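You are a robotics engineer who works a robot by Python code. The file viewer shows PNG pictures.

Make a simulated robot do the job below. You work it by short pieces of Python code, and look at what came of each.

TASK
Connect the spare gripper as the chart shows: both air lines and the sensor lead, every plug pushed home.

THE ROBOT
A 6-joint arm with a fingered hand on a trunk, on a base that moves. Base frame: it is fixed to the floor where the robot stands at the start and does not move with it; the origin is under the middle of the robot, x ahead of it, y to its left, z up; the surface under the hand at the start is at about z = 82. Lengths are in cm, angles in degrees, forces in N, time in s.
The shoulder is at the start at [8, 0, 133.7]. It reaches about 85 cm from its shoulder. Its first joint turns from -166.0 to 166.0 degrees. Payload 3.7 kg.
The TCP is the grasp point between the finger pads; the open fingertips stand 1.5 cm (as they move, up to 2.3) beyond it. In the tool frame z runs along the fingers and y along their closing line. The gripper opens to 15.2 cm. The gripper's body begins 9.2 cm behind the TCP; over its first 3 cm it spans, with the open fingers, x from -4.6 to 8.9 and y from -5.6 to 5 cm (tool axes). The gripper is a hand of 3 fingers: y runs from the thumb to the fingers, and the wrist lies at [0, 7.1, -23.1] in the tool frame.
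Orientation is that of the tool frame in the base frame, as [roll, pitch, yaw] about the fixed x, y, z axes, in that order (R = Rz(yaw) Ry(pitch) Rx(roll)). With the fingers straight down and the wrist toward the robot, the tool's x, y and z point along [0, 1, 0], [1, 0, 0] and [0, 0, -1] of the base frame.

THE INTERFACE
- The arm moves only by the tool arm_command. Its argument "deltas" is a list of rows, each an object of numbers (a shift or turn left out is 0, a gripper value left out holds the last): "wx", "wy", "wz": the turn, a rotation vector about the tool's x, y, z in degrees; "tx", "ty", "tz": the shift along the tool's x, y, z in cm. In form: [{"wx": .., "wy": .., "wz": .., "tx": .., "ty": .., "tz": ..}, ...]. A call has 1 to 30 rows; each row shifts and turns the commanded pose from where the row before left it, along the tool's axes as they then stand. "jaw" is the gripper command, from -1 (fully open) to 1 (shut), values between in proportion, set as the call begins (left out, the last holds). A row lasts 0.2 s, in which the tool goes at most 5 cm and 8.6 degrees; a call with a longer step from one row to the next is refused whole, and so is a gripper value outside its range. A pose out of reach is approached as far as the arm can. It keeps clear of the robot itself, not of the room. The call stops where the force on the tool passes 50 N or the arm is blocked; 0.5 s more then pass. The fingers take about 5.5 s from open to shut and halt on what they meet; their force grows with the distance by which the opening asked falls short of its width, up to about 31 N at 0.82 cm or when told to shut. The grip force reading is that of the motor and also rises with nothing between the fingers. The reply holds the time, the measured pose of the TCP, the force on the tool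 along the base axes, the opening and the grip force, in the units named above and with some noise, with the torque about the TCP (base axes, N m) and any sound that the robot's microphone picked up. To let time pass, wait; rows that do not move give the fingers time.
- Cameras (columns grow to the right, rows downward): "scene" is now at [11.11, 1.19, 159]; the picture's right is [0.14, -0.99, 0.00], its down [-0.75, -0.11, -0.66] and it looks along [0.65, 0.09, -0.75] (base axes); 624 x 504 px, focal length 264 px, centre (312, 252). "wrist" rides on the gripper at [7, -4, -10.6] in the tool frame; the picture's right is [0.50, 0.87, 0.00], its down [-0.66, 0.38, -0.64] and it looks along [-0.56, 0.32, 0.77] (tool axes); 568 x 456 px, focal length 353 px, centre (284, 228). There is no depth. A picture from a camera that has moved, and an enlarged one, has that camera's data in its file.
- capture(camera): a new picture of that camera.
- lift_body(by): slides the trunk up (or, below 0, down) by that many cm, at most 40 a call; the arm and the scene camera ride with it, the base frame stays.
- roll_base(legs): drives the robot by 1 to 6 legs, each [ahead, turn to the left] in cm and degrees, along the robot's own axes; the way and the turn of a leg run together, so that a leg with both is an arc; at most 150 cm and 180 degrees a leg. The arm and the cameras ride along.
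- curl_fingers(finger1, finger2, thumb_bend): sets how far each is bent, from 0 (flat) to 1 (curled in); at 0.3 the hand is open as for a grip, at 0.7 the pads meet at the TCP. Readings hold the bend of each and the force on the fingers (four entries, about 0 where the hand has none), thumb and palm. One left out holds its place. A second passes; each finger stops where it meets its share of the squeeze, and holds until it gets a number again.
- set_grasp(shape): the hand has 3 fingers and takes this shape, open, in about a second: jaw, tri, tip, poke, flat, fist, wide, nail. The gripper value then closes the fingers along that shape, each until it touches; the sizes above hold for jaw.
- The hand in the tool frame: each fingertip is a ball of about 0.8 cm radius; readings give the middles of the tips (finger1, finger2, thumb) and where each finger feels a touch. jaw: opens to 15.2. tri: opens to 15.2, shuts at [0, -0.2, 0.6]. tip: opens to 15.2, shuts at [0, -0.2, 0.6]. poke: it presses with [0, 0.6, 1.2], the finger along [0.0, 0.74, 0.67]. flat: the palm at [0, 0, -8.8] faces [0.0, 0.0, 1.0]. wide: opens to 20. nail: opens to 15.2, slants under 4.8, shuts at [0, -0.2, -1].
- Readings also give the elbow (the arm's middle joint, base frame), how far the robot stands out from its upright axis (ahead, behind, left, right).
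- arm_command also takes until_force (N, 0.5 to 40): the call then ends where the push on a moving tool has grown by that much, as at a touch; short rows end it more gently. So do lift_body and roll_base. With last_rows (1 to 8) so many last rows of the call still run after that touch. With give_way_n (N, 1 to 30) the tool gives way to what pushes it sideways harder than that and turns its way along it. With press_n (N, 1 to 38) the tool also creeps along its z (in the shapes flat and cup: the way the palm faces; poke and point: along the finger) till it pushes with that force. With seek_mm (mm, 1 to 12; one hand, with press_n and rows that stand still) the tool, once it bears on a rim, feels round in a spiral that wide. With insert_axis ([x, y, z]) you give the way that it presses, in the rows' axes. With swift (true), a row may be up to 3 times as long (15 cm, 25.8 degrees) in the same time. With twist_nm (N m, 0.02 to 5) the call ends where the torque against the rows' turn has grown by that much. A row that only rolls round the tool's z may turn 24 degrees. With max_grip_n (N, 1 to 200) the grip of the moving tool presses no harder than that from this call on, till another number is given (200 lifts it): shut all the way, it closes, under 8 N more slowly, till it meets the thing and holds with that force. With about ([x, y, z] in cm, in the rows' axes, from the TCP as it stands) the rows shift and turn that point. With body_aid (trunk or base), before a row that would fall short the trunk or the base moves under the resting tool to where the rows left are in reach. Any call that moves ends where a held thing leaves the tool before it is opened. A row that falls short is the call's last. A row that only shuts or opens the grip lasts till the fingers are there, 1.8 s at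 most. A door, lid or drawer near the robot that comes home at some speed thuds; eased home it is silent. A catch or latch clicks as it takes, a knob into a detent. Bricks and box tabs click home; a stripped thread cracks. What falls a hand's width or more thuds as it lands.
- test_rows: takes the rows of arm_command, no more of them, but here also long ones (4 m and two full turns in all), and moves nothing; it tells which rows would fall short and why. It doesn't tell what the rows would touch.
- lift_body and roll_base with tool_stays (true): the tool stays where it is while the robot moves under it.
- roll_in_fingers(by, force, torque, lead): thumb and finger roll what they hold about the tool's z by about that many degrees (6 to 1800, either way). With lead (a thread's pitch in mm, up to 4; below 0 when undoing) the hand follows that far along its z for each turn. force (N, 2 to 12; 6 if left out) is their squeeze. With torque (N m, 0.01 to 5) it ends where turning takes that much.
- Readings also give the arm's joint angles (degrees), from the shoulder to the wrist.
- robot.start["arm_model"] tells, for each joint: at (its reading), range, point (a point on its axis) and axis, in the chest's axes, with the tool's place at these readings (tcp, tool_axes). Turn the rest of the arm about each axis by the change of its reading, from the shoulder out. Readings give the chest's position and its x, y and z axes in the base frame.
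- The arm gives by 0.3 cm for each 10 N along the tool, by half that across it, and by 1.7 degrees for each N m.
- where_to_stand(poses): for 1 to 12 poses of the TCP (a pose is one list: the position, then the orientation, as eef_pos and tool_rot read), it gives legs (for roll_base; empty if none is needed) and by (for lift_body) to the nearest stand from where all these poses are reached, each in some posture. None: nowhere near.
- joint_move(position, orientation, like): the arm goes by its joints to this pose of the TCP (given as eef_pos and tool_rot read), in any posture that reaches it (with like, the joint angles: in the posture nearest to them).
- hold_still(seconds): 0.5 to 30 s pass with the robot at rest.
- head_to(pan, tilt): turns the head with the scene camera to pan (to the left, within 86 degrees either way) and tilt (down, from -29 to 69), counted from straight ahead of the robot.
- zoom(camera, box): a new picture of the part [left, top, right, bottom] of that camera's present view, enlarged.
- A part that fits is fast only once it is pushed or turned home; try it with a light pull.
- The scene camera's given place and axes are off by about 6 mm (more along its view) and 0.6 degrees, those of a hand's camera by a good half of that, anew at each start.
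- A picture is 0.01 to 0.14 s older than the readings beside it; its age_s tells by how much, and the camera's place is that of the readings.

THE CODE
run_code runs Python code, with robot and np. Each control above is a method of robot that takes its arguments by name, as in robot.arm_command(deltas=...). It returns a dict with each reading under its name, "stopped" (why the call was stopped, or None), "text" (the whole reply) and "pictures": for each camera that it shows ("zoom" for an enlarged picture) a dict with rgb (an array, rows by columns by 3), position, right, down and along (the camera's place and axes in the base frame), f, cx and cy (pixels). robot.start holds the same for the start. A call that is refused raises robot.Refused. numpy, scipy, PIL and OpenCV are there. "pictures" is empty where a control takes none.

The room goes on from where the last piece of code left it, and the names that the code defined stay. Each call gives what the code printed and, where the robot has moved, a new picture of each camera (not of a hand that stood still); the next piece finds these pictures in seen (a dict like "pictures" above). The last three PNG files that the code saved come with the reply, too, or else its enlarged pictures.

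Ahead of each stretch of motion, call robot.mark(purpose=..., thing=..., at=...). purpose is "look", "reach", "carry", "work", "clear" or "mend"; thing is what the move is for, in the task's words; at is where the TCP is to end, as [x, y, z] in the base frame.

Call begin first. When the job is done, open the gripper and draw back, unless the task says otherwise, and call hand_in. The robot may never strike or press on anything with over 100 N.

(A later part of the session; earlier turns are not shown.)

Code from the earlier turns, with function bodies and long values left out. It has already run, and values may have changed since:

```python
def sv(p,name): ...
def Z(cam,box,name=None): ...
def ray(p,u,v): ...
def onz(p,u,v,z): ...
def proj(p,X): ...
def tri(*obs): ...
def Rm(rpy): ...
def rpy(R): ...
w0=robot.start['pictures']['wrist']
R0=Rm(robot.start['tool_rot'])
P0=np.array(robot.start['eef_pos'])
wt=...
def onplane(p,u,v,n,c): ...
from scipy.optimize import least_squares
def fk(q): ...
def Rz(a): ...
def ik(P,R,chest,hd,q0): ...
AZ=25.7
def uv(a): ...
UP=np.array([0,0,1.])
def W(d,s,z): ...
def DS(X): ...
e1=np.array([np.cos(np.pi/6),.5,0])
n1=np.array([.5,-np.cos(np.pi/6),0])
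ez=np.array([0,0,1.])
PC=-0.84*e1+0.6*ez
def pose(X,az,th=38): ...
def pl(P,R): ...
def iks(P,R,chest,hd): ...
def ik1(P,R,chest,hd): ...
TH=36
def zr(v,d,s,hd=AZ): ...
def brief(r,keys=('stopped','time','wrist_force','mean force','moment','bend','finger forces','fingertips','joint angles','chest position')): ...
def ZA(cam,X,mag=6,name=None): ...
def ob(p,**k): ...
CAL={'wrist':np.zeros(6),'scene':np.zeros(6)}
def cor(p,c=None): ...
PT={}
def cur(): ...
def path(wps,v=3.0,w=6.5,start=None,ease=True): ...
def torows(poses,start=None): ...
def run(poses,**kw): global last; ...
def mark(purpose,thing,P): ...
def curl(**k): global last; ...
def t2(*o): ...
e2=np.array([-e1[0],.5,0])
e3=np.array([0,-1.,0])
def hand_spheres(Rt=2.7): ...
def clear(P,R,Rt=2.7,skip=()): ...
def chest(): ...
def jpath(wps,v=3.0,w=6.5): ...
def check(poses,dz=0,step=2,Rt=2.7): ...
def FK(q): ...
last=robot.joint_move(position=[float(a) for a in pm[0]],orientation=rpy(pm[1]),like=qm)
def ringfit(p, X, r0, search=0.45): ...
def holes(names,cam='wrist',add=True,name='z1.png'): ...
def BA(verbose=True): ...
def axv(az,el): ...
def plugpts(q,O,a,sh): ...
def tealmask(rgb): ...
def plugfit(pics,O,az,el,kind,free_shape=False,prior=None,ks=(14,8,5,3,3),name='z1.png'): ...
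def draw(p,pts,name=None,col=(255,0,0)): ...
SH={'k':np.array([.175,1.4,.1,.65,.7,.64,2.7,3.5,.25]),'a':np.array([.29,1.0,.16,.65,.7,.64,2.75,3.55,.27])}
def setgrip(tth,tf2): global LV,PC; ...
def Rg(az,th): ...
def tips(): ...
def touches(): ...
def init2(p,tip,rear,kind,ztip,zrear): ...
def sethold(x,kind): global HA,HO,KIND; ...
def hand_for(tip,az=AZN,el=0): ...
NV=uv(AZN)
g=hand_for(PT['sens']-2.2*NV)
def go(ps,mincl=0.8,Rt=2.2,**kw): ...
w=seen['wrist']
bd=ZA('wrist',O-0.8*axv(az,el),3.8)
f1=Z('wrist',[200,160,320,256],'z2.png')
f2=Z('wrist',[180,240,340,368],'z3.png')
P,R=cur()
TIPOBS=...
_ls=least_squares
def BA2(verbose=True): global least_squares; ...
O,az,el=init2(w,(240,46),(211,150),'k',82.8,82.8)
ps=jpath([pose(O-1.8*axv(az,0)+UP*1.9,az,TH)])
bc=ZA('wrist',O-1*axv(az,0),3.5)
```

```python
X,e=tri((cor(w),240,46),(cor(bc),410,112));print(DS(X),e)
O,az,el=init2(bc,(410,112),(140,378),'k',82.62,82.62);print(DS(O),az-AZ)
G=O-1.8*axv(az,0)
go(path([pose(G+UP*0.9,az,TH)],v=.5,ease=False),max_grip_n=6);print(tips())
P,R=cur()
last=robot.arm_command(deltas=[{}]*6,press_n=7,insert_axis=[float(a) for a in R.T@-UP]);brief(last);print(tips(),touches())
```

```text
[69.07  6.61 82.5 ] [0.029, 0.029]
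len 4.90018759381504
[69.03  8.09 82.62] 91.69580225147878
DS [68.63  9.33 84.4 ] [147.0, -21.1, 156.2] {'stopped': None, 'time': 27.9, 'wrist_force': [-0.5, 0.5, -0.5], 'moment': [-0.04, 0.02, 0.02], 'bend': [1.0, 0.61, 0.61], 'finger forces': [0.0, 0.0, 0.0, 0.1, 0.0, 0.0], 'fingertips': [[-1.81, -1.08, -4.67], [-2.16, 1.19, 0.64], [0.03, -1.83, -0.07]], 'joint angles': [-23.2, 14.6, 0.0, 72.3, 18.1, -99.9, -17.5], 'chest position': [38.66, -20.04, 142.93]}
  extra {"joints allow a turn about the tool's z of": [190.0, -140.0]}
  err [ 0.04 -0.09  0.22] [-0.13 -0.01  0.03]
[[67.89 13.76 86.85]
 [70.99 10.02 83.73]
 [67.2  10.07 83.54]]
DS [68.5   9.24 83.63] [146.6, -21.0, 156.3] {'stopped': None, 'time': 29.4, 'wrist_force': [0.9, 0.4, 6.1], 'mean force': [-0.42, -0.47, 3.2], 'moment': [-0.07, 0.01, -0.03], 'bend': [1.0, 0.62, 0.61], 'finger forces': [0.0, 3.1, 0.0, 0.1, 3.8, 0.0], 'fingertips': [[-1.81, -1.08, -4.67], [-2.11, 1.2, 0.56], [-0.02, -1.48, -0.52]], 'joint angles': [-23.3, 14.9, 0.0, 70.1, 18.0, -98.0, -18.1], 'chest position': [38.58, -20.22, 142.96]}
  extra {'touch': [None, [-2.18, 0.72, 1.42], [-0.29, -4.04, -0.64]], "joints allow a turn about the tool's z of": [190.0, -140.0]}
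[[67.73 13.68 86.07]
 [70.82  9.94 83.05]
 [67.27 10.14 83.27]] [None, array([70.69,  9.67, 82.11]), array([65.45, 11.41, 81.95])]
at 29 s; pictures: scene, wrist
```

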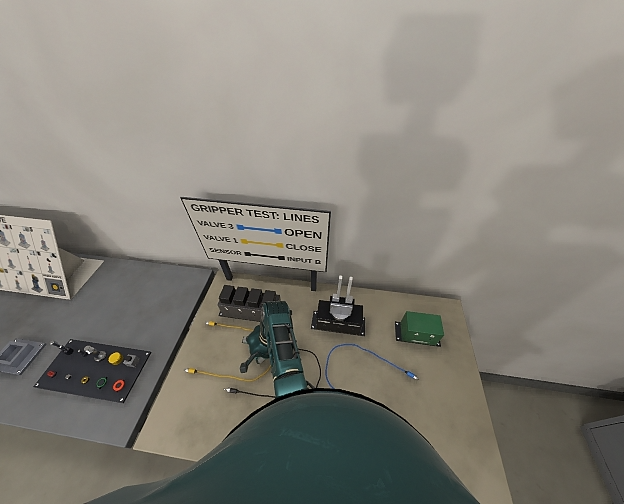

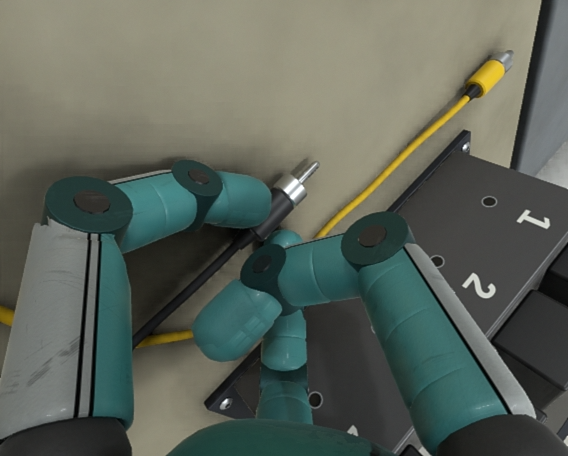

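```python
curl(finger2=0.68,thumb_bend=0.68);print(tips(),touches())
bc=ZA('wrist',O-1*axv(az,0),3.5,'z1.png')
```

```text
DS [68.73  9.41 83.59] [146.4, -20.8, 156.1] {'stopped': None, 'time': 30.3, 'wrist_force': [2.1, -0.9, 5.5], 'mean force': [1.23, -0.6, 6.49], 'moment': [0.0, -0.17, -0.04], 'bend': [1.0, 0.63, 0.63], 'finger forces': [0.1, 6.0, 0.0, 0.0, 0.2, 0.1], 'fingertips': [[-1.81, -1.08, -4.67], [-1.91, 1.08, 0.59], [0.03, -1.33, -0.3]], 'joint angles': [-23.2, 14.8, 0.0, 70.3, 17.8, -97.8, -18.2], 'chest position': [38.63, -20.21, 142.95]}
  extra {'touch': [None, [-2.08, 0.62, 1.52], None]}
[[67.93 13.84 86.02]
 [70.85 10.   83.01]
 [67.63 10.08 83.15]] [None, array([70.81,  9.76, 81.99]), None]
at 30 s; pictures: scene, wrist, z1.png
```

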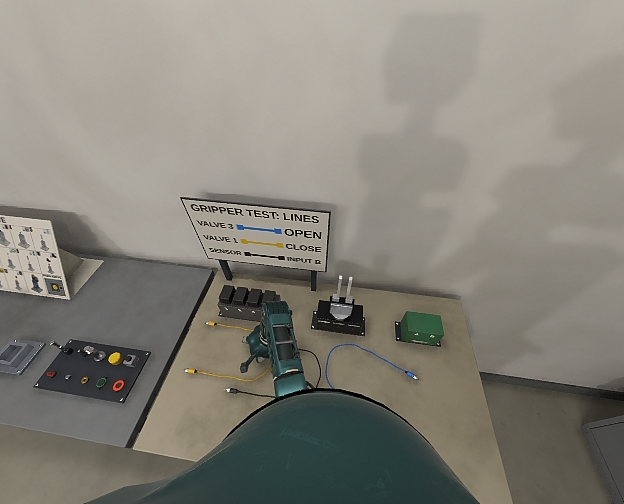

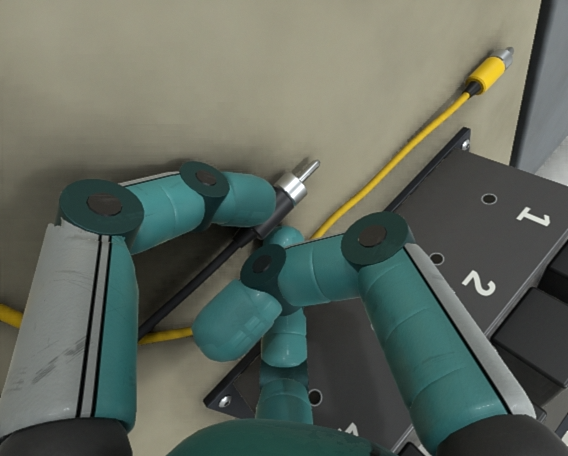

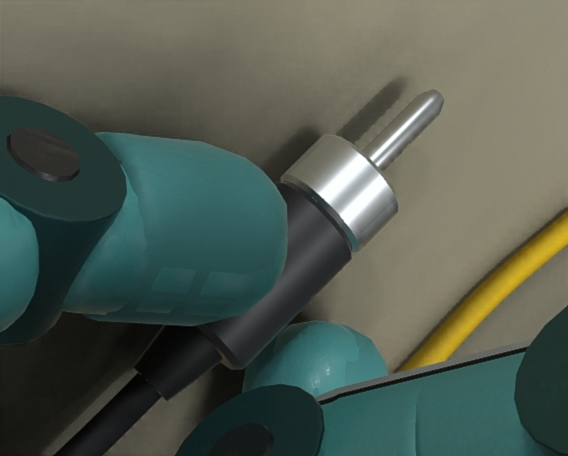

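```python
def shift(dv,n=1,extra=0,**kw):
    global last
    P,R=cur();t=R.T@np.array(dv,float)/n
    last=robot.arm_command(deltas=[dict(tx=float(t[0]),ty=float(t[1]),tz=float(t[2]))]*n+[{}]*extra,**kw);brief(last);return last
def brief(r):
    print('t',r['time'],'DS',DS(r['eef_pos']),'F(d,s,z)',DS(r.get('mean force',r['wrist_force'])),'M',r['moment'],'bend',r['bend'],'ff',r['finger forces'],'tips',r['fingertips'],'|',r['stopped'])
    known=set(robot.start.keys())|{'mean force'}
    ex={k:v for k,v in r.items() if k not in known and not k.startswith('joints allow') and not k.startswith('stopped')}
    if ex: print('  extra',ex)
shift(UP*0.11)
curl(finger2=0.68,thumb_bend=0.68);print(tips(),touches())
bc=ZA('wrist',O-1*axv(az,0),3.5,'z1.png')
```

```text
t 31.0 DS [68.67  9.25 83.57] F(d,s,z) [0.9  0.66 3.8 ] M [0.03, -0.1, 0.02] bend [1.0, 0.63, 0.63] ff [0.1, 4.1, 0.0, 0.1, 0.0, 0.0] tips [[-1.81, -1.08, -4.67], [-1.91, 1.08, 0.59], [0.03, -1.33, -0.3]] | None
  extra {'touch': [None, [-2.08, 0.61, 1.57], None]}
t 32.2 DS [68.64  9.26 83.65] F(d,s,z) [ 0.63 -0.14  4.32] M [0.04, -0.08, 0.0] bend [1.0, 0.62, 0.69] ff [0.0, 9.4, 0.1, 0.1, 4.1, 0.0] tips [[-1.81, -1.08, -4.67], [-1.96, 1.17, 0.61], [-0.03, -0.41, -0.23]] | None
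  extra {'touch': [None, [-1.83, 0.7, 1.15], [-0.48, 0.07, 0.55]]}
[[67.87 13.7  86.09]
 [70.86  9.84 83.08]
 [68.3   9.58 83.61]] [None, array([70.55,  9.61, 82.46]), array([69.11,  9.26, 83.09])]
at 32 s; pictures: scene, wrist, z1.png
```

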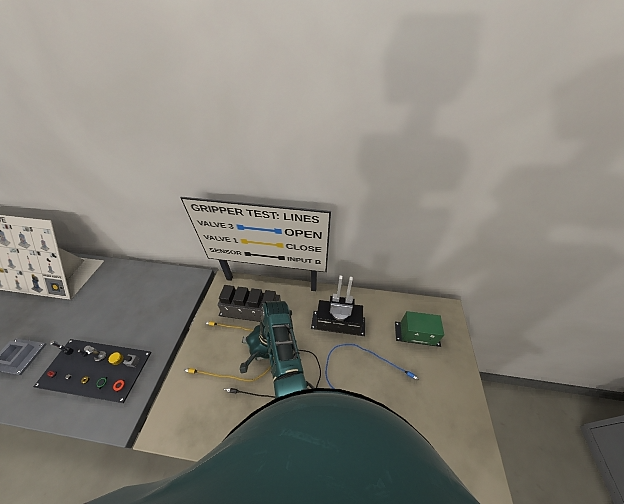

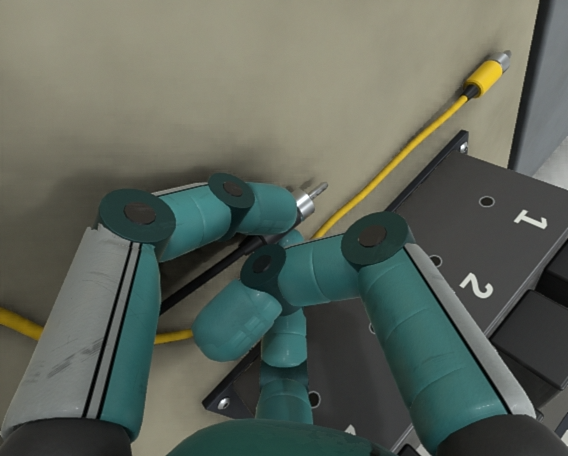

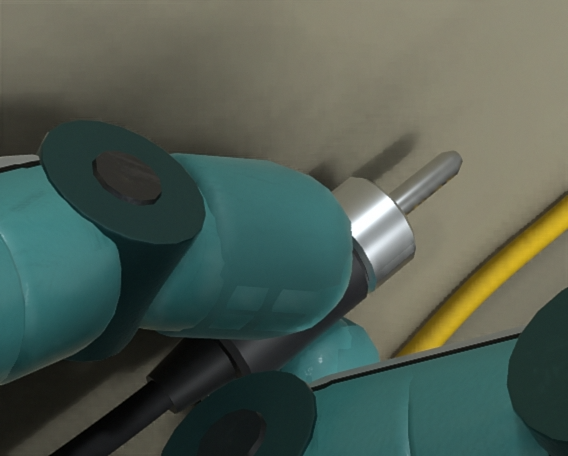

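```python
mark('carry','sensor lead plug to SENSOR',PT['sens']-5*NV)
shift(UP*1.0,n=3,extra=3);print(tips(),touches())
bc=Z('wrist',[215,140,377,270],'z1.png')
```

```text
t 33.6 DS [68.54  9.28 84.5 ] F(d,s,z) [-0.02  0.1  -0.48] M [0.0, -0.01, 0.03] bend [1.0, 0.62, 0.68] ff [0.0, 0.0, 0.0, 0.1, 0.0, 0.1] tips [[-1.81, -1.08, -4.67], [-1.87, 1.1, 0.7], [-0.06, -0.42, -0.33]] | None
[[67.77 13.71 86.95]
 [70.67  9.78 83.84]
 [68.19  9.68 84.52]] []
at 34 s; pictures: scene, wrist, z1.png
```

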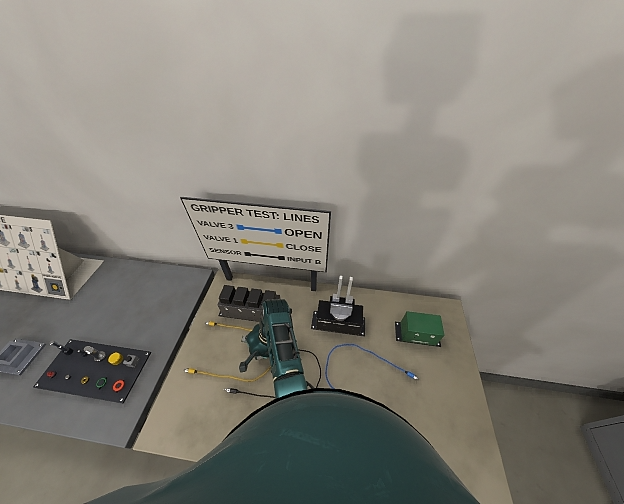

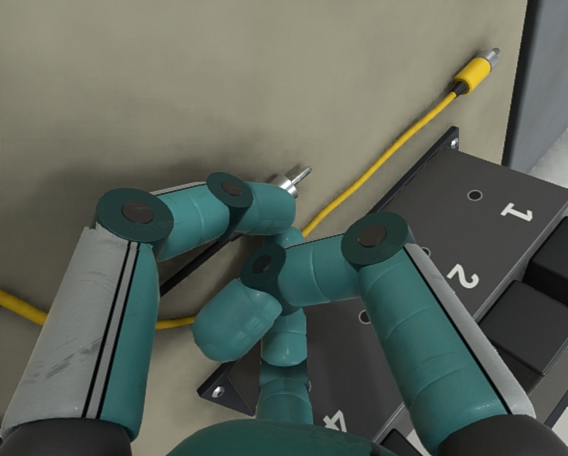

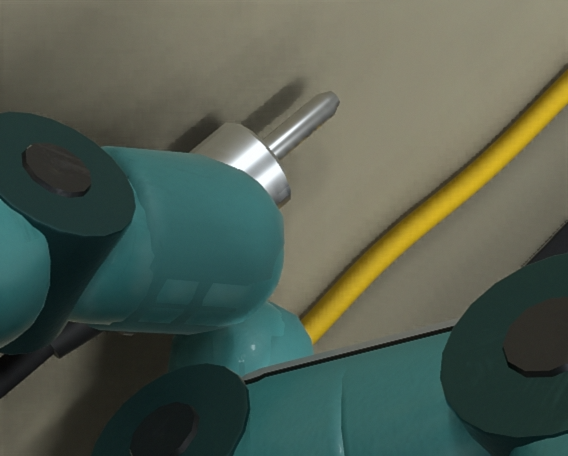

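```python
wtc=cor(dict(wt,position=R0.T@(w0['position']-P0)),CAL['wrist'])
D=[('t',None,(35,106),(8.41,.63)),('f',(556,195),(535,106),(8.46,.64)),('t',(57,199),(167,162),(3.76,.64)),('f',(372,236),(263,265),(-2.1,-4.67)),
('t',(62,199),(164,160),(2.81,.04)),('t',(91,203),(187,168),(2.04,.14)),('t',(98,203),(194,169),(1.95,.09)),('t',(145,215),(230,184),(.7,.27)),('t',(148,216),(234,187),(.52,.14)),
('t',(92,203),(198,176),(1.48,-.52)),('t',(140,213),(232,189),(.41,-.23)),('t',(137,213),(231,190),(.42,-.33))]
def jp(k,uv_,h):
    if k=='t': X=onplane(wtc,*uv_,[1,0,0],h);return np.array([-X[1],X[2]])
    X=onplane(wtc,*uv_,n1,h);return np.array([X@e1,X[2]])
def f(x):
    r0,z0,L1,L2,L3,h2,h3=x;res=[(h2-1.0)*.3,(h3-.9)*.3]
    for k,a,b,t in D:
        J3=jp(k,b,h3);res.append(np.linalg.norm(J3-t)-L3)
        if a: J2=jp(k,a,h2);res+=[np.linalg.norm(J2-[r0,z0])-L1,np.linalg.norm(J3-J2)-L2]
    return res
s=least_squares(f,[3.5,-9.8,5.7,3.4,2.4,1,.9]);FM=s.x;print(FM,np.abs(s.fun).max())
ang=lambda v:np.degrees(np.arctan2(-v[0],v[1]))
for k,a,b,t in D[1:]:
    J2=jp(k,a,FM[5]);J3=jp(k,b,FM[6]);A=[ang(J2-FM[:2]),ang(J3-J2),ang(np.array(t)-J3)]
    print(k,t,J2,J3,'abs',np.round(A),'rel',np.round(np.diff(A,prepend=0)))
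```

```text
[  3.59 -10.03   6.12   3.42   2.24   0.78   0.78] 0.09576047284276568
f (8.46, 0.64) [ 6.86 -4.81] [ 8.07 -1.58] abs [-32. -20. -10.] rel [-32.  12.  10.]
t (3.76, 0.64) [ 6.13 -4.51] [ 4.48 -1.45] abs [-25.  28.  19.] rel [-25.  53.  -9.]
f (-2.1, -4.67) [ 3.07 -3.95] [-0.27 -3.39] abs [  5.  80. 125.] rel [ 5. 76. 44.]
t (2.81, 0.04) [ 6.06 -4.46] [ 4.58 -1.42] abs [-24.  26.  51.] rel [-24.  50.  25.]
t (2.04, 0.14) [ 5.53 -4.24] [ 3.89 -1.29] abs [-19.  29.  52.] rel [-19.  48.  23.]
t (1.95, 0.09) [ 5.41 -4.16] [ 3.68 -1.18] abs [-17.  30.  54.] rel [-17.  47.  24.]
t (0.7, 0.27) [ 4.38 -3.95] [ 2.47 -1.08] abs [-7. 34. 53.] rel [-7. 41. 19.]
t (0.52, 0.14) [ 4.31 -3.94] [ 2.32 -1.15] abs [-7. 35. 54.] rel [-7. 42. 19.]
t (1.48, -0.52) [ 5.52 -4.23] [ 3.5  -1.44] abs [-18.  36.  66.] rel [-18.  54.  30.]
t (0.41, -0.23) [ 4.5  -3.95] [ 2.37 -1.3 ] abs [-9. 39. 61.] rel [-9. 47. 23.]
t (0.42, -0.33) [ 4.57 -3.99] [ 2.4  -1.38] abs [-9. 40. 62.] rel [-9. 49. 22.]
at 34 s; pictures: none, as the robot has not moved
```

```python
O,az,el=init2(bc,(335,97),(48,340),'k',82.62,82.62);print(DS(O),az-AZ)
setgrip(1.67*e3-.45*ez,1.67*e2-.45*ez);TH=35
g=pose(W(66.8,9.8,87.3),AZ+72,TH)
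ps=jpath([g],v=1.5,w=5);check(ps,Rt=2.2);print(clear(*g,8.4))
c=clear(*g,8.4)
if c[0][0]>1 and min(DS(g[0]+g[1]@(8.4*e+.6*ez))[2] for e in (e2,e3))>84:
    mark('mend','sensor lead plug',O-1.8*axv(az,0))
    if go(ps):
        last=robot.set_grasp(shape='nail');brief(last)
        last=robot.arm_command(deltas=[{}]*22,jaw=1-2*2.5/15.2,max_grip_n=200);brief(last);print(last['width'],tips())
```

```text
len 4.904367213513014
[69.69  7.86 82.62] 84.90733652694958
0 [68.5 10.2 84.7] [ -23.   14.   73.   19. -101.  -15.] 0.0 ((3.6, 'f2J2', 'valve'), (0.4, 'thtip'))
2 [67.9  9.9 85.8] [ -23.   15.   75.   25. -105.   -6.] 0.0 ((4.4, 'f2J2', 'valve'), (1.7, 'thtip'))
4 [67.1  9.8 86.9] [ -22.   15.   76.   30. -108.    2.] 0.0 ((5.4, 'f2J2', 'valve'), (3.0, 'thtip'))
6 [66.8  9.8 87.3] [ -22.   15.   77.   32. -110.    5.] 0.0 ((5.8, 'f2J2', 'valve'), (3.5, 'thtip'))
every row is in reach
((2.4, 'f2J3', 'valve'), (1.7, 'f2tip'))
t 35.3 DS [67.21  8.89 87.36] F(d,s,z) [ 0.53 -0.19  0.3 ] M [0.01, 0.02, 0.0] bend [1.0, 0.62, 0.68] ff [0.1, 0.0, 0.0, 0.0, 0.0, 0.0] tips [[-1.81, -1.08, -4.67], [-1.87, 1.1, 0.7], [-0.06, -0.42, -0.33]] | None
  err [ 0.12 -0.02 -0.05] [0.06 0.4  0.17]
t 36.2 DS [67.25  8.87 87.37] F(d,s,z) [-0.18 -0.09 -0.6 ] M [-0.01, 0.0, 0.01] bend [0.33, 0.31, 0.32] ff [0.0, 0.1, 0.1, 0.0, 0.0, 0.1] tips [[6.77, 3.92, 0.81], [-7.18, 4.17, 0.55], [-0.01, -8.27, 0.72]] | None
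t 42.8 DS [67.25  8.87 87.37] F(d,s,z) [-0.01 -0.06 -0.05] M [0.0, 0.01, 0.01] bend [0.7, 0.7, 0.55] ff [0.0, 0.0, 0.0, 0.0, 0.0, 0.0] tips [[1.8, 0.97, -1.0], [-1.82, 0.97, -1.06], [-0.01, -2.09, -1.03]] | None
2.43 [[67.54  7.81 89.36]
 [68.45 10.84 87.6 ]
 [65.08  9.7  87.62]]
at 43 s; pictures: scene, wrist
```

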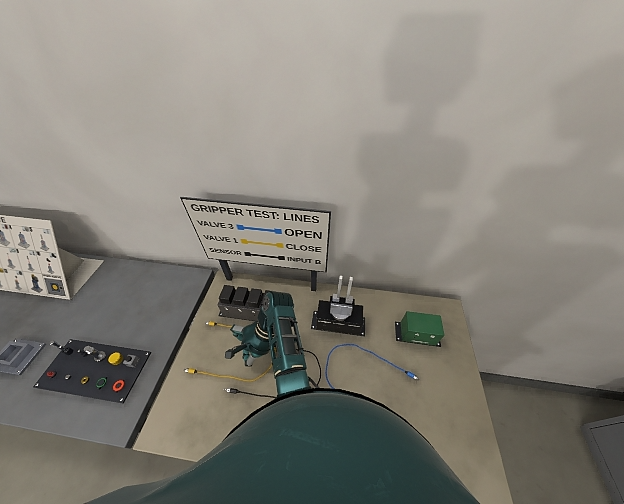

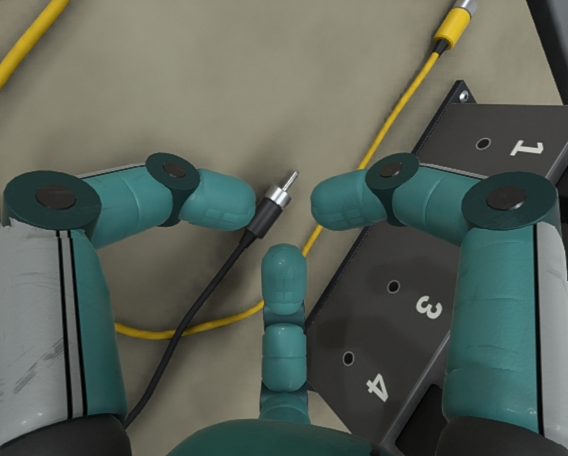

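```python
J2=jp('t',(55,196),FM[5]);J3=jp('t',(173,170),FM[6]);A=[ang(J2-FM[:2]),ang(J3-J2),ang(np.array([2.09,-1.03])-J3)];print(J2,J3,np.round(A))
def hand_spheres(Rt=2.1,tuck=True):
    S=[]
    for nm,e in (('f2',e2),('th',e3)):
        S+=[(nm+'tip',Rt*e-1.03*ez,.85),(nm+'J3',(Rt+2.13)*e-1.7*ez,1.0),(nm+'J2',(Rt+4.1)*e-4.45*ez,1.15),(nm+'mid',4.9*e-7.2*ez,1.25)]
    S+=[('f1J2',3.07*e1-3.95*ez,1.05),('f1J3',-.27*e1-3.4*ez,.9),('f1mid',3.3*e1-7*ez,1.25)]
    for a in range(0,360,45): S+=[('body',uv(a)*3.6-10.4*ez,1.4),('body',uv(a)*3.6-13*ez,1.4)]
    S+=[('cam',np.array([7.8,-4.5,-11.7]),2.6),('mount',np.array([0,2.5,-17.7]),4.5),('wrist',np.array([0,7.1,-23.1]),5.)]
    return S
setgrip(1.62*e3-1.03*ez,1.62*e2-1.03*ez);TH=34
w=seen['wrist']
O,az,el=init2(w,(297,172),(244,243),'k',82.62,82.62);print(DS(O),az-AZ)
holes(['v1','v3','v4'],name='z0.png')
G=O-1.8*axv(az,0)
ps=jpath([pose(G+UP*2.2,az,TH),pose(G+UP*1.2,az,TH)],v=1.2,w=4);check(ps,Rt=2.1)
go(ps,mincl=0.4,Rt=2.1);print(tips())
bc=ZA('wrist',O-1*axv(az,0),3.5)
draw(bc,plugpts(cor(bc),O,axv(az,0),SH['k'])[0],'z1.png');
```

```text
[ 6.2  -4.45] [ 4.23 -1.7 ] [-25.  36.  73.]
len 4.69986228731378
[69.58  8.07 82.62] 84.14991794626235
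v1 [259.81 246.98] [-0.01 -0.08  0.36] 61.7
v3 [267.62 230.8 ] [ 0.01 -0.06  0.36] 50.4
v4 [271.46 220.51] [-0.   -0.06  0.36] 65.1
0 [67.3 10.  87.5] [ -22.   17.   73.   31. -110.    3.] 0.0 ((4.3, 'f2J2', 'valve'), (4.3, 'thJ3'))
2 [69.   9.8 86.2] [ -22.   23.   61.   26. -108.   -7.] 0.0 ((2.0, 'f2J2', 'valve'), (3.0, 'thJ3'))
4 [69.4  9.9 84.4] [ -22.   27.   50.   24. -103.  -13.] 0.0 ((1.4, 'f2J2', 'valve'), (1.3, 'thJ3'))
6 [69.4  9.9 83.8] [ -22.   28.   47.   24. -101.  -14.] 0.0 ((1.4, 'f2J2', 'valve'), (0.6, 'f2J3'))
every row is in reach
t 44.5 DS [69.47  8.64 83.37] F(d,s,z) [-0.54 -0.04  0.5 ] M [-0.03, 0.01, -0.04] bend [0.7, 0.7, 0.55] ff [0.0, 0.1, 0.0, 0.1, 0.0, 0.0] tips [[1.8, 0.97, -1.0], [-1.82, 0.97, -1.06], [-0.01, -2.09, -1.03]] | None
  err [-0.05  0.02 -0.05] [-0.02  0.18 -0.04]
[[69.54  7.51 85.34]
 [71.06 10.31 83.63]
 [67.53  9.9  83.64]]
at 45 s; pictures: scene, wrist, z0.png, z1.png
```

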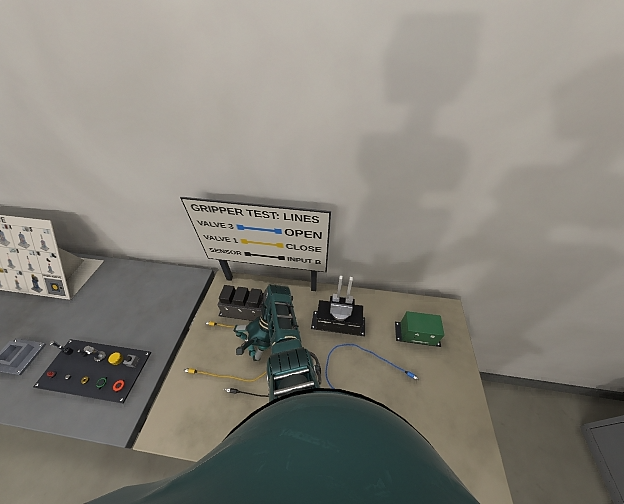

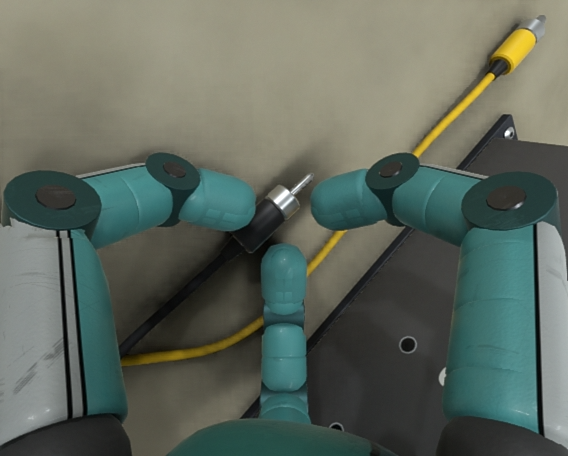

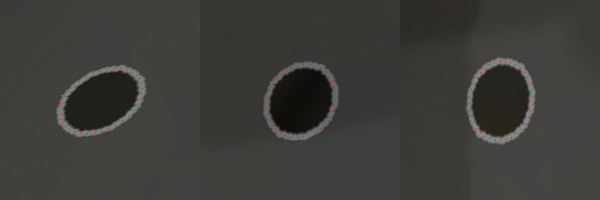

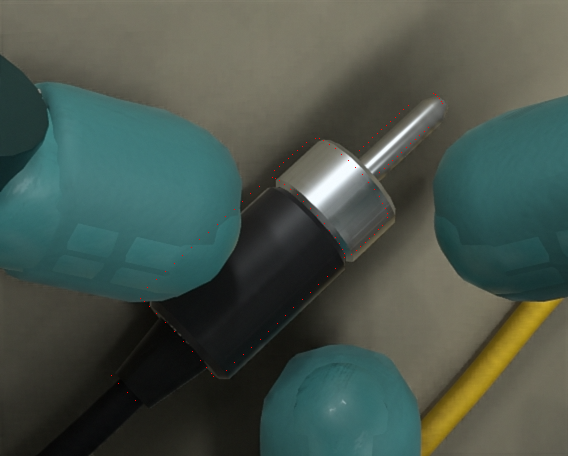

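```python
O,az,el=init2(bc,(442,102),(131,392),'k',82.62,82.62);print(DS(O),az-AZ)
G=O-1.8*axv(az,0);P,R=cur();dv=G-(P+R@PC);dv[2]=-0.3;print(DS(dv))
def down(): return [float(a) for a in cur()[1].T@-UP]
shift(dv,n=1,extra=5,press_n=4,insert_axis=down());print(tips(),touches())
JW=lambda o:1-2*o/15.2
last=robot.arm_command(deltas=[{}]*4,jaw=JW(1.3),max_grip_n=12,press_n=4,insert_axis=down());brief(last);print(last['width'],last['gripper_force'],tips(),touches())
bc=Z('wrist',[205,140,367,270],'z1.png')
```

```text
len 4.916215783325464
[69.66  8.04 82.62] 84.53636651402816
[ 0.14 -0.05 -0.3 ]
t 45.9 DS [69.78  8.51 82.86] F(d,s,z) [0.32 0.05 2.74] M [-0.02, -0.22, 0.01] bend [0.7, 0.7, 0.55] ff [0.0, 0.0, 0.0, 0.0, 0.0, 0.1] tips [[1.8, 0.97, -1.0], [-1.82, 0.97, -1.06], [-0.01, -2.09, -1.03]] | None
[[69.82  7.38 84.83]
 [71.37 10.18 83.14]
 [67.84  9.78 83.11]] []
t 48.2 DS [69.63  8.65 82.62] F(d,s,z) [-0.64 -0.06  4.03] M [-0.07, -0.09, 0.03] bend [0.74, 0.73, 0.58] ff [0.9, 6.9, 0.0, 0.1, 4.1, 0.1] tips [[1.03, 0.52, -1.17], [-1.3, 0.73, -1.06], [0.06, -1.63, -1.02]] | None
  extra {'touch': [[0.52, 0.21, -0.42], [-1.04, 0.04, -0.56], [-0.51, -1.03, -0.59]]}
1.44 5.5 [[69.59  8.34 84.23]
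 [70.77 10.   83.08]
 [68.07  9.7  83.03]] [array([69.57,  8.42, 83.28]), array([70.07,  9.74, 82.59]), array([68.88,  9.7 , 82.57])]
at 48 s; pictures: scene, wrist, z1.png
```

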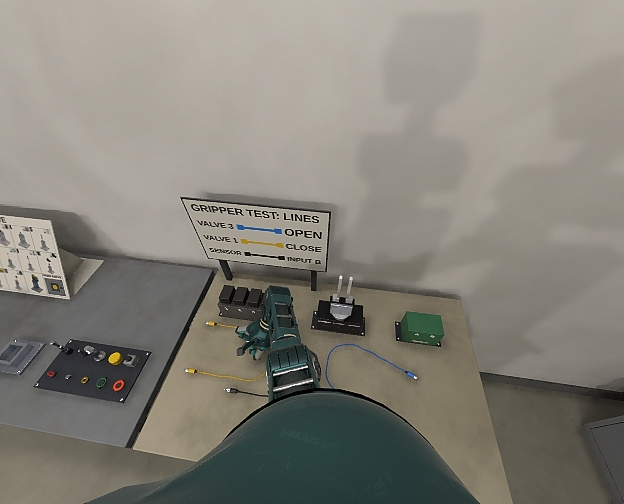

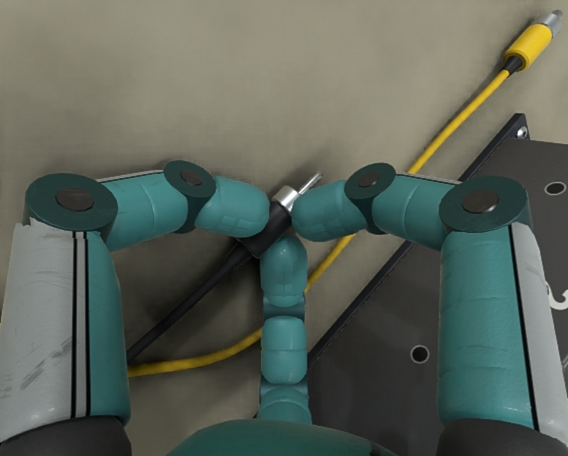

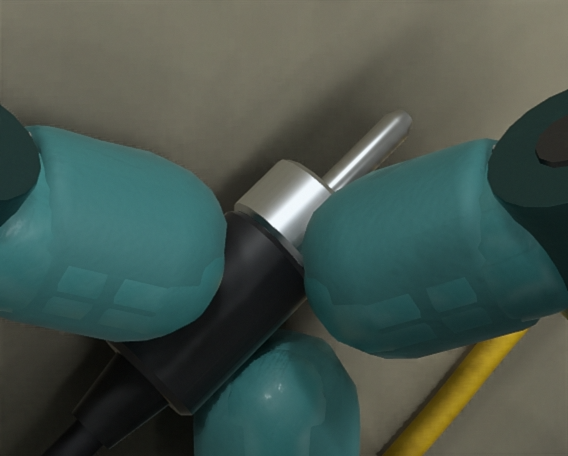

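```python
curl(finger1=1.0);print(tips(),touches())
bc=Z('wrist',[205,140,367,270],'z1.png')
```

```text
t 49.2 DS [69.65  8.64 82.65] F(d,s,z) [-0.46  0.2   4.74] M [-0.01, -0.08, 0.01] bend [0.75, 0.72, 0.58] ff [7.8, 4.8, 0.1, 0.0, 4.2, 0.0] tips [[0.76, 0.5, -1.23], [-1.3, 0.73, -1.06], [0.06, -1.63, -1.02]] | None
  extra {'touch': [[0.28, 0.06, -0.49], [-0.97, -0.04, -0.42], [-0.52, -1.06, -0.43]]}
[[69.71  8.59 84.18]
 [70.8   9.99 83.1 ]
 [68.1   9.69 83.06]] [array([69.56,  8.68, 83.21]), array([70.01,  9.63, 82.52]), array([68.89,  9.62, 82.45])]
at 49 s; pictures: scene, wrist, z1.png
```

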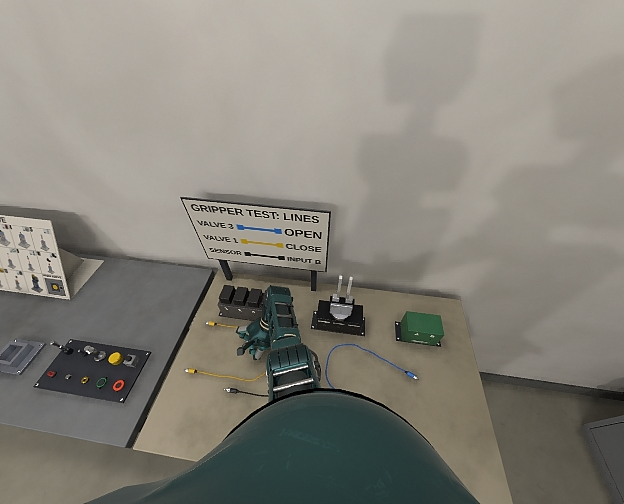

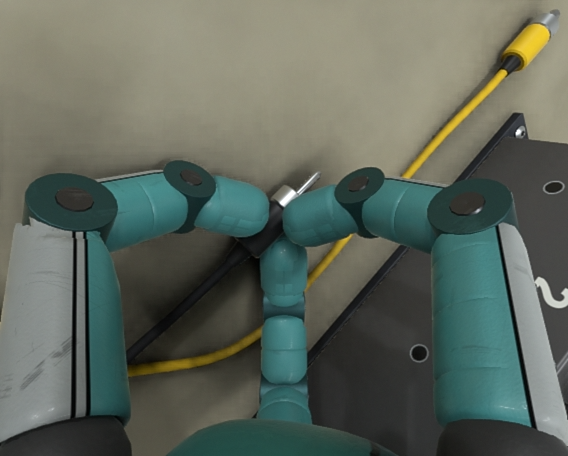

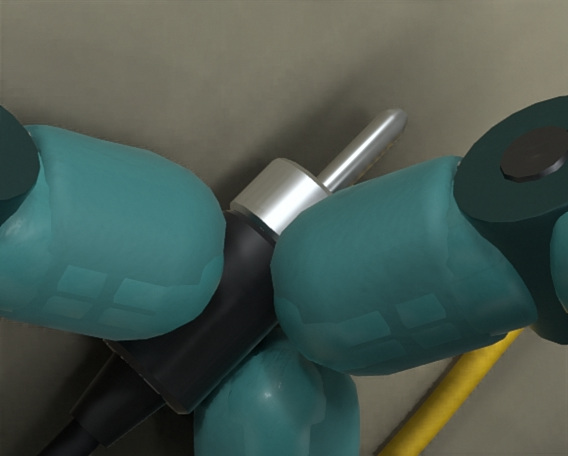

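```python
mark('mend','sensor lead plug',G)
last=robot.arm_command(deltas=[{}]*2,jaw=JW(2.5));brief(last)
shift(UP*1.9,n=2);print(tips())
curl(finger1=1.0);print(tips())
```

```text
t 50.9 DS [69.54  8.58 82.76] F(d,s,z) [-0.16 -0.66  6.96] M [-0.2, -0.04, 0.01] bend [0.7, 0.69, 0.55] ff [0.1, 3.3, 0.0, 0.0, 3.6, 0.0] tips [[1.72, 0.91, -0.99], [-1.92, 1.16, -0.97], [0.03, -2.06, -1.07]] | None
  extra {'touch': [None, [-4.29, 2.03, -0.92], [-0.35, -4.57, -0.95]]}
t 51.9 DS [69.68  8.65 84.38] F(d,s,z) [ 0.27 -0.09  0.7 ] M [-0.02, -0.02, -0.02] bend [0.7, 0.7, 0.56] ff [0.1, 0.0, 0.0, 0.0, 0.0, 0.0] tips [[1.84, 1.04, -0.94], [-1.68, 0.96, -0.98], [-0.04, -2.07, -0.96]] | stopped in row 2: the held thing left the tool; the commanded pose is now the measured one
[[69.78  7.42 86.34]
 [71.21 10.17 84.65]
 [67.78  9.89 84.58]]
t 53.2 DS [69.69  8.66 84.38] F(d,s,z) [-0.06  0.18 -0.27] M [0.01, -0.03, 0.02] bend [0.81, 0.7, 0.56] ff [0.0, 0.0, 0.0, 0.1, 0.0, 0.1] tips [[0.24, 0.12, -2.24], [-1.68, 0.96, -0.98], [-0.04, -2.07, -0.96]] | None
[[69.57  9.67 86.39]
 [71.22 10.17 84.65]
 [67.78  9.9  84.58]]
at 53 s; pictures: scene, wrist
```

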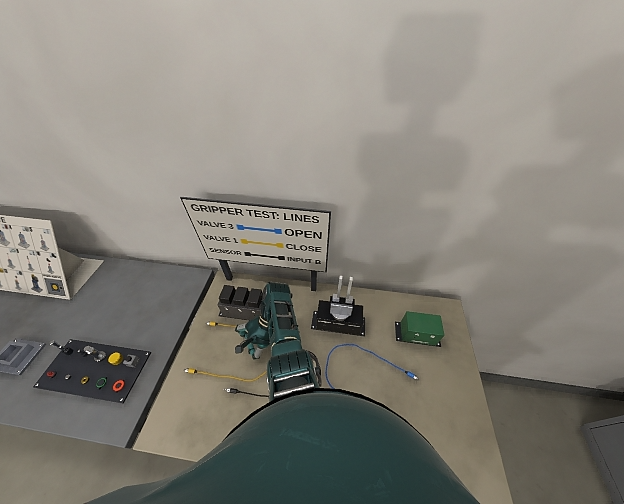

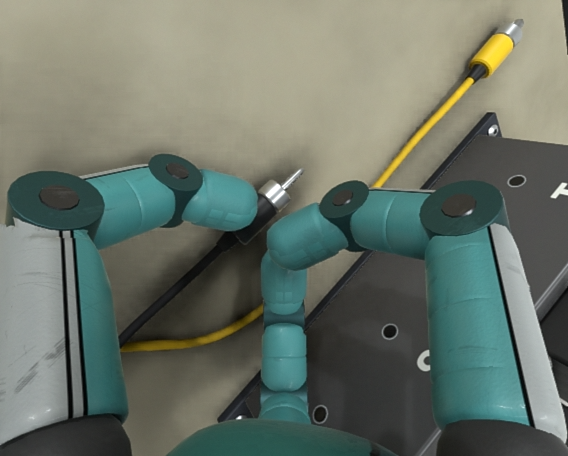

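```python
bc=Z('wrist',[185,130,347,260],'z2.png')
O,az,el=init2(seen['wrist'],(302,170),(221,245),'k',82.62,82.62);print(DS(O),az-AZ)
TH=32
def stand(G,az,th=None,grip=20,f=2.5):
    global last
    g=pose(G+UP*0.62,az,th or TH)
    ps=path([pose(G+UP*1.3,az,th or TH),g],v=.5,w=2,ease=False)
    last=robot.arm_command(deltas=torows(ps),max_grip_n=grip,until_force=6)
    if last['stopped']: brief(last)
    last=robot.arm_command(deltas=[{}]*4,press_n=f,insert_axis=down());brief(last);print(tips(),touches())
G=O-1.85*axv(az,0)
stand(G,az)
bc=Z('wrist',[205,140,367,270],'z1.png')
```

```text
len 4.781232664659662
[69.7   7.94 82.62] 84.81467480058289
t 55.5 DS [69.57  8.48 82.58] F(d,s,z) [ 0.11 -0.16  1.17] M [-0.07, -0.07, 0.0] bend [1.0, 0.7, 0.55] ff [0.1, 2.3, 0.1, 0.0, 1.1, 0.0] tips [[-1.74, -1.08, -4.7], [-1.68, 0.96, -0.98], [-0.04, -2.07, -0.96]] | None
  extra {'touch': [None, [-4.08, 1.94, -0.81], [-0.56, -2.4, -0.12]]}
[[69.1  12.67 85.49]
 [71.1   9.97 82.9 ]
 [67.67  9.72 82.83]] [None, array([73.03, 11.42, 81.92]), array([67.64,  9.8 , 81.79])]
at 56 s; pictures: scene, wrist, z2.png, z1.png
```

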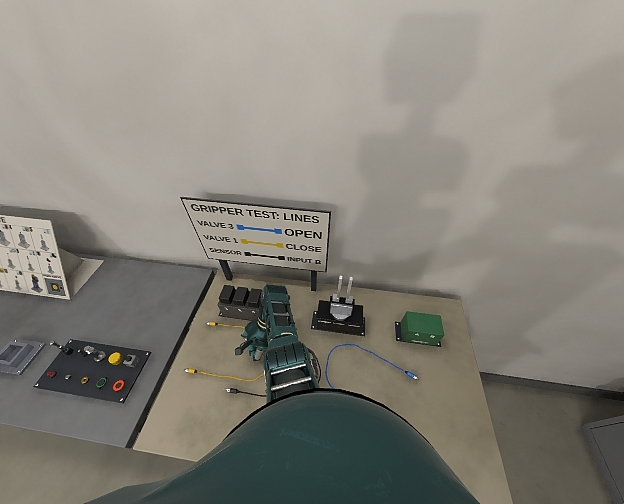

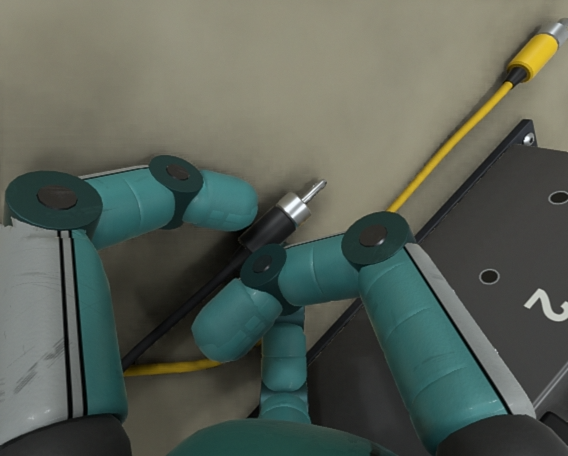

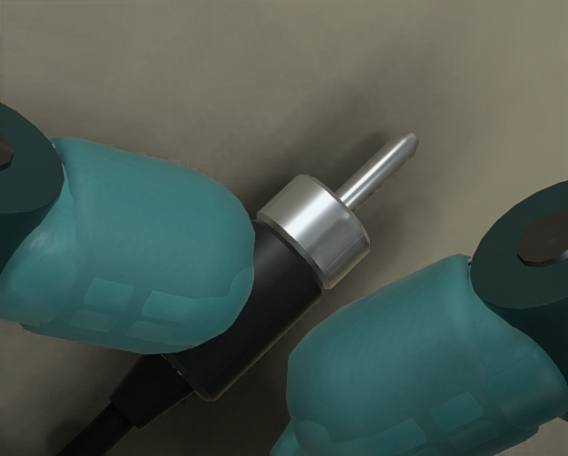

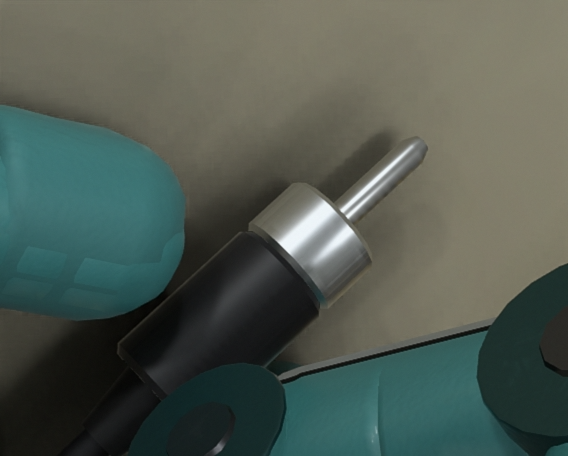

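```python
curl(finger2=0.77,thumb_bend=0.73);print(last['gripper_force'],tips(),touches())
bc=Z('wrist',[205,140,367,270],'z1.png')
```

```text
t 56.4 DS [69.39  8.59 82.76] F(d,s,z) [-1.16  1.1   5.69] M [-0.13, 0.08, -0.02] bend [1.0, 0.71, 0.61] ff [0.1, 2.8, 0.0, 0.0, 9.2, 0.0] tips [[-1.74, -1.08, -4.7], [-1.39, 0.82, -0.69], [-0.03, -1.41, -0.56]] | None
  extra {'touch': [None, [-1.11, 0.15, -0.63], [-0.45, -1.47, 0.07]]}
5.5 [[68.94 12.79 85.67]
 [70.69  9.76 82.92]
 [68.1   9.39 82.85]] [None, array([69.97,  9.74, 82.82]), array([68.26,  9.41, 82.11])]
at 56 s; pictures: scene, wrist, z1.png
```

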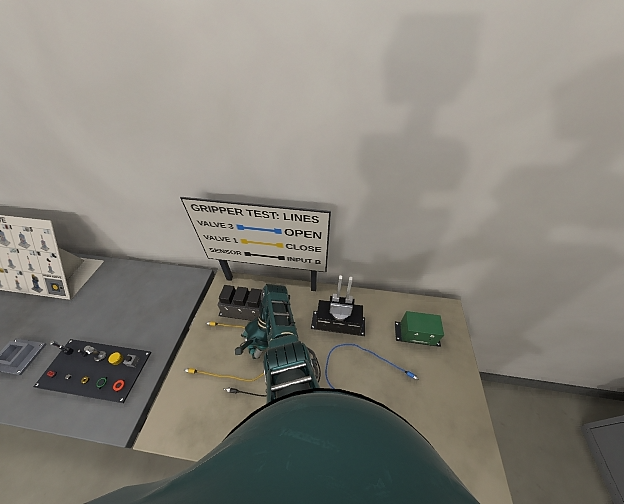

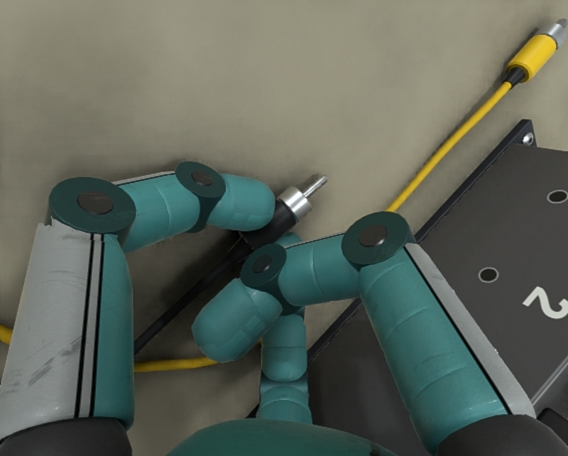

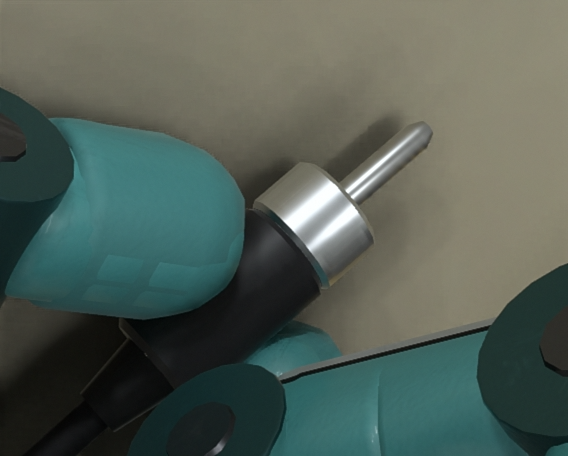

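```python
curl(finger2=0.9,thumb_bend=0.9);print(last['gripper_force'],tips(),touches())
mark('carry','sensor lead plug to SENSOR',PT['sens']-5*NV)
shift(UP*1.5,n=4,extra=2);print(last['gripper_force'],tips(),touches())
bc=Z('wrist',[205,140,367,270],'z1.png')
```

```text
t 57.5 DS [69.31  8.65 83.21] F(d,s,z) [-2.62  2.89 12.27] M [-0.13, 0.05, 0.02] bend [1.0, 0.7, 0.66] ff [0.1, 10.5, 0.1, 0.1, 20.0, 0.1] tips [[-1.74, -1.08, -4.7], [-1.42, 0.81, -0.37], [-0.07, -0.94, -0.11]] | None
  extra {'touch': [None, [-1.13, 0.3, -0.21], [-0.42, -0.83, 0.34]]}
14.8 [[68.88 12.86 86.11]
 [70.64  9.67 83.08]
 [68.49  9.09 83.02]] [None, array([70.06,  9.54, 82.95]), array([68.76,  9.09, 82.51])]
t 58.8 DS [69.58  8.64 84.01] F(d,s,z) [-0.03 -0.22 -0.02] M [-0.03, -0.05, 0.02] bend [1.0, 0.7, 0.69] ff [0.1, 7.0, 0.1, 0.0, 6.9, 0.0] tips [[-1.74, -1.08, -4.7], [-1.48, 0.78, -0.23], [-0.03, -1.1, 0.63]] | None
  extra {'touch': [None, [-1.28, 0.27, 0.52], [-0.38, -0.79, 0.48]]}
7.0 [[69.12 12.84 86.91]
 [70.9   9.64 83.73]
 [68.63  8.7  83.17]] [None, array([70.4 ,  9.27, 83.05]), array([69.05,  8.95, 83.22])]
at 59 s; pictures: scene, wrist, z1.png
```

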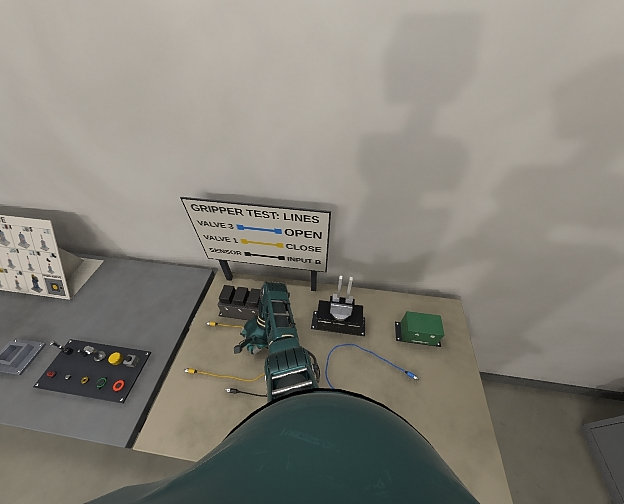

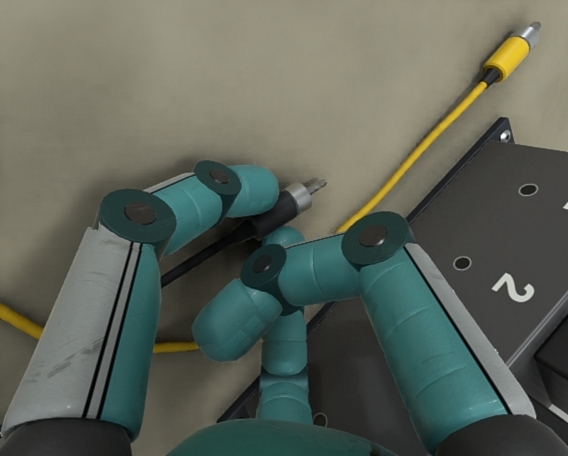

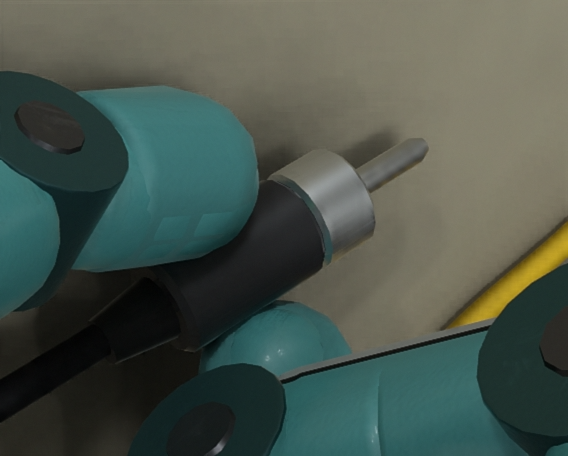

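```python
last=robot.hold_still(seconds=1.0);brief(last);print(last['gripper_force'],tips(),touches())
bc=Z('wrist',[205,140,367,270],'z1.png')
```

```text
t 59.8 DS [69.58  8.64 84.01] F(d,s,z) [-0.25 -0.09 -0.13] M [-0.02, -0.01, 0.05] bend [1.0, 0.7, 0.69] ff [0.0, 7.0, 0.1, 0.0, 6.9, 0.1] tips [[-1.74, -1.08, -4.7], [-1.48, 0.78, -0.23], [-0.03, -1.1, 0.63]] | None
  extra {'touch': [None, [-1.33, 0.18, 0.56], [-0.42, -0.89, 0.5]]}
6.8 [[69.12 12.84 86.91]
 [70.9   9.64 83.73]
 [68.63  8.7  83.17]] [None, array([70.34,  9.32, 82.97]), array([68.98,  9.  , 83.16])]
at 60 s; pictures: scene, wrist, z1.png
```

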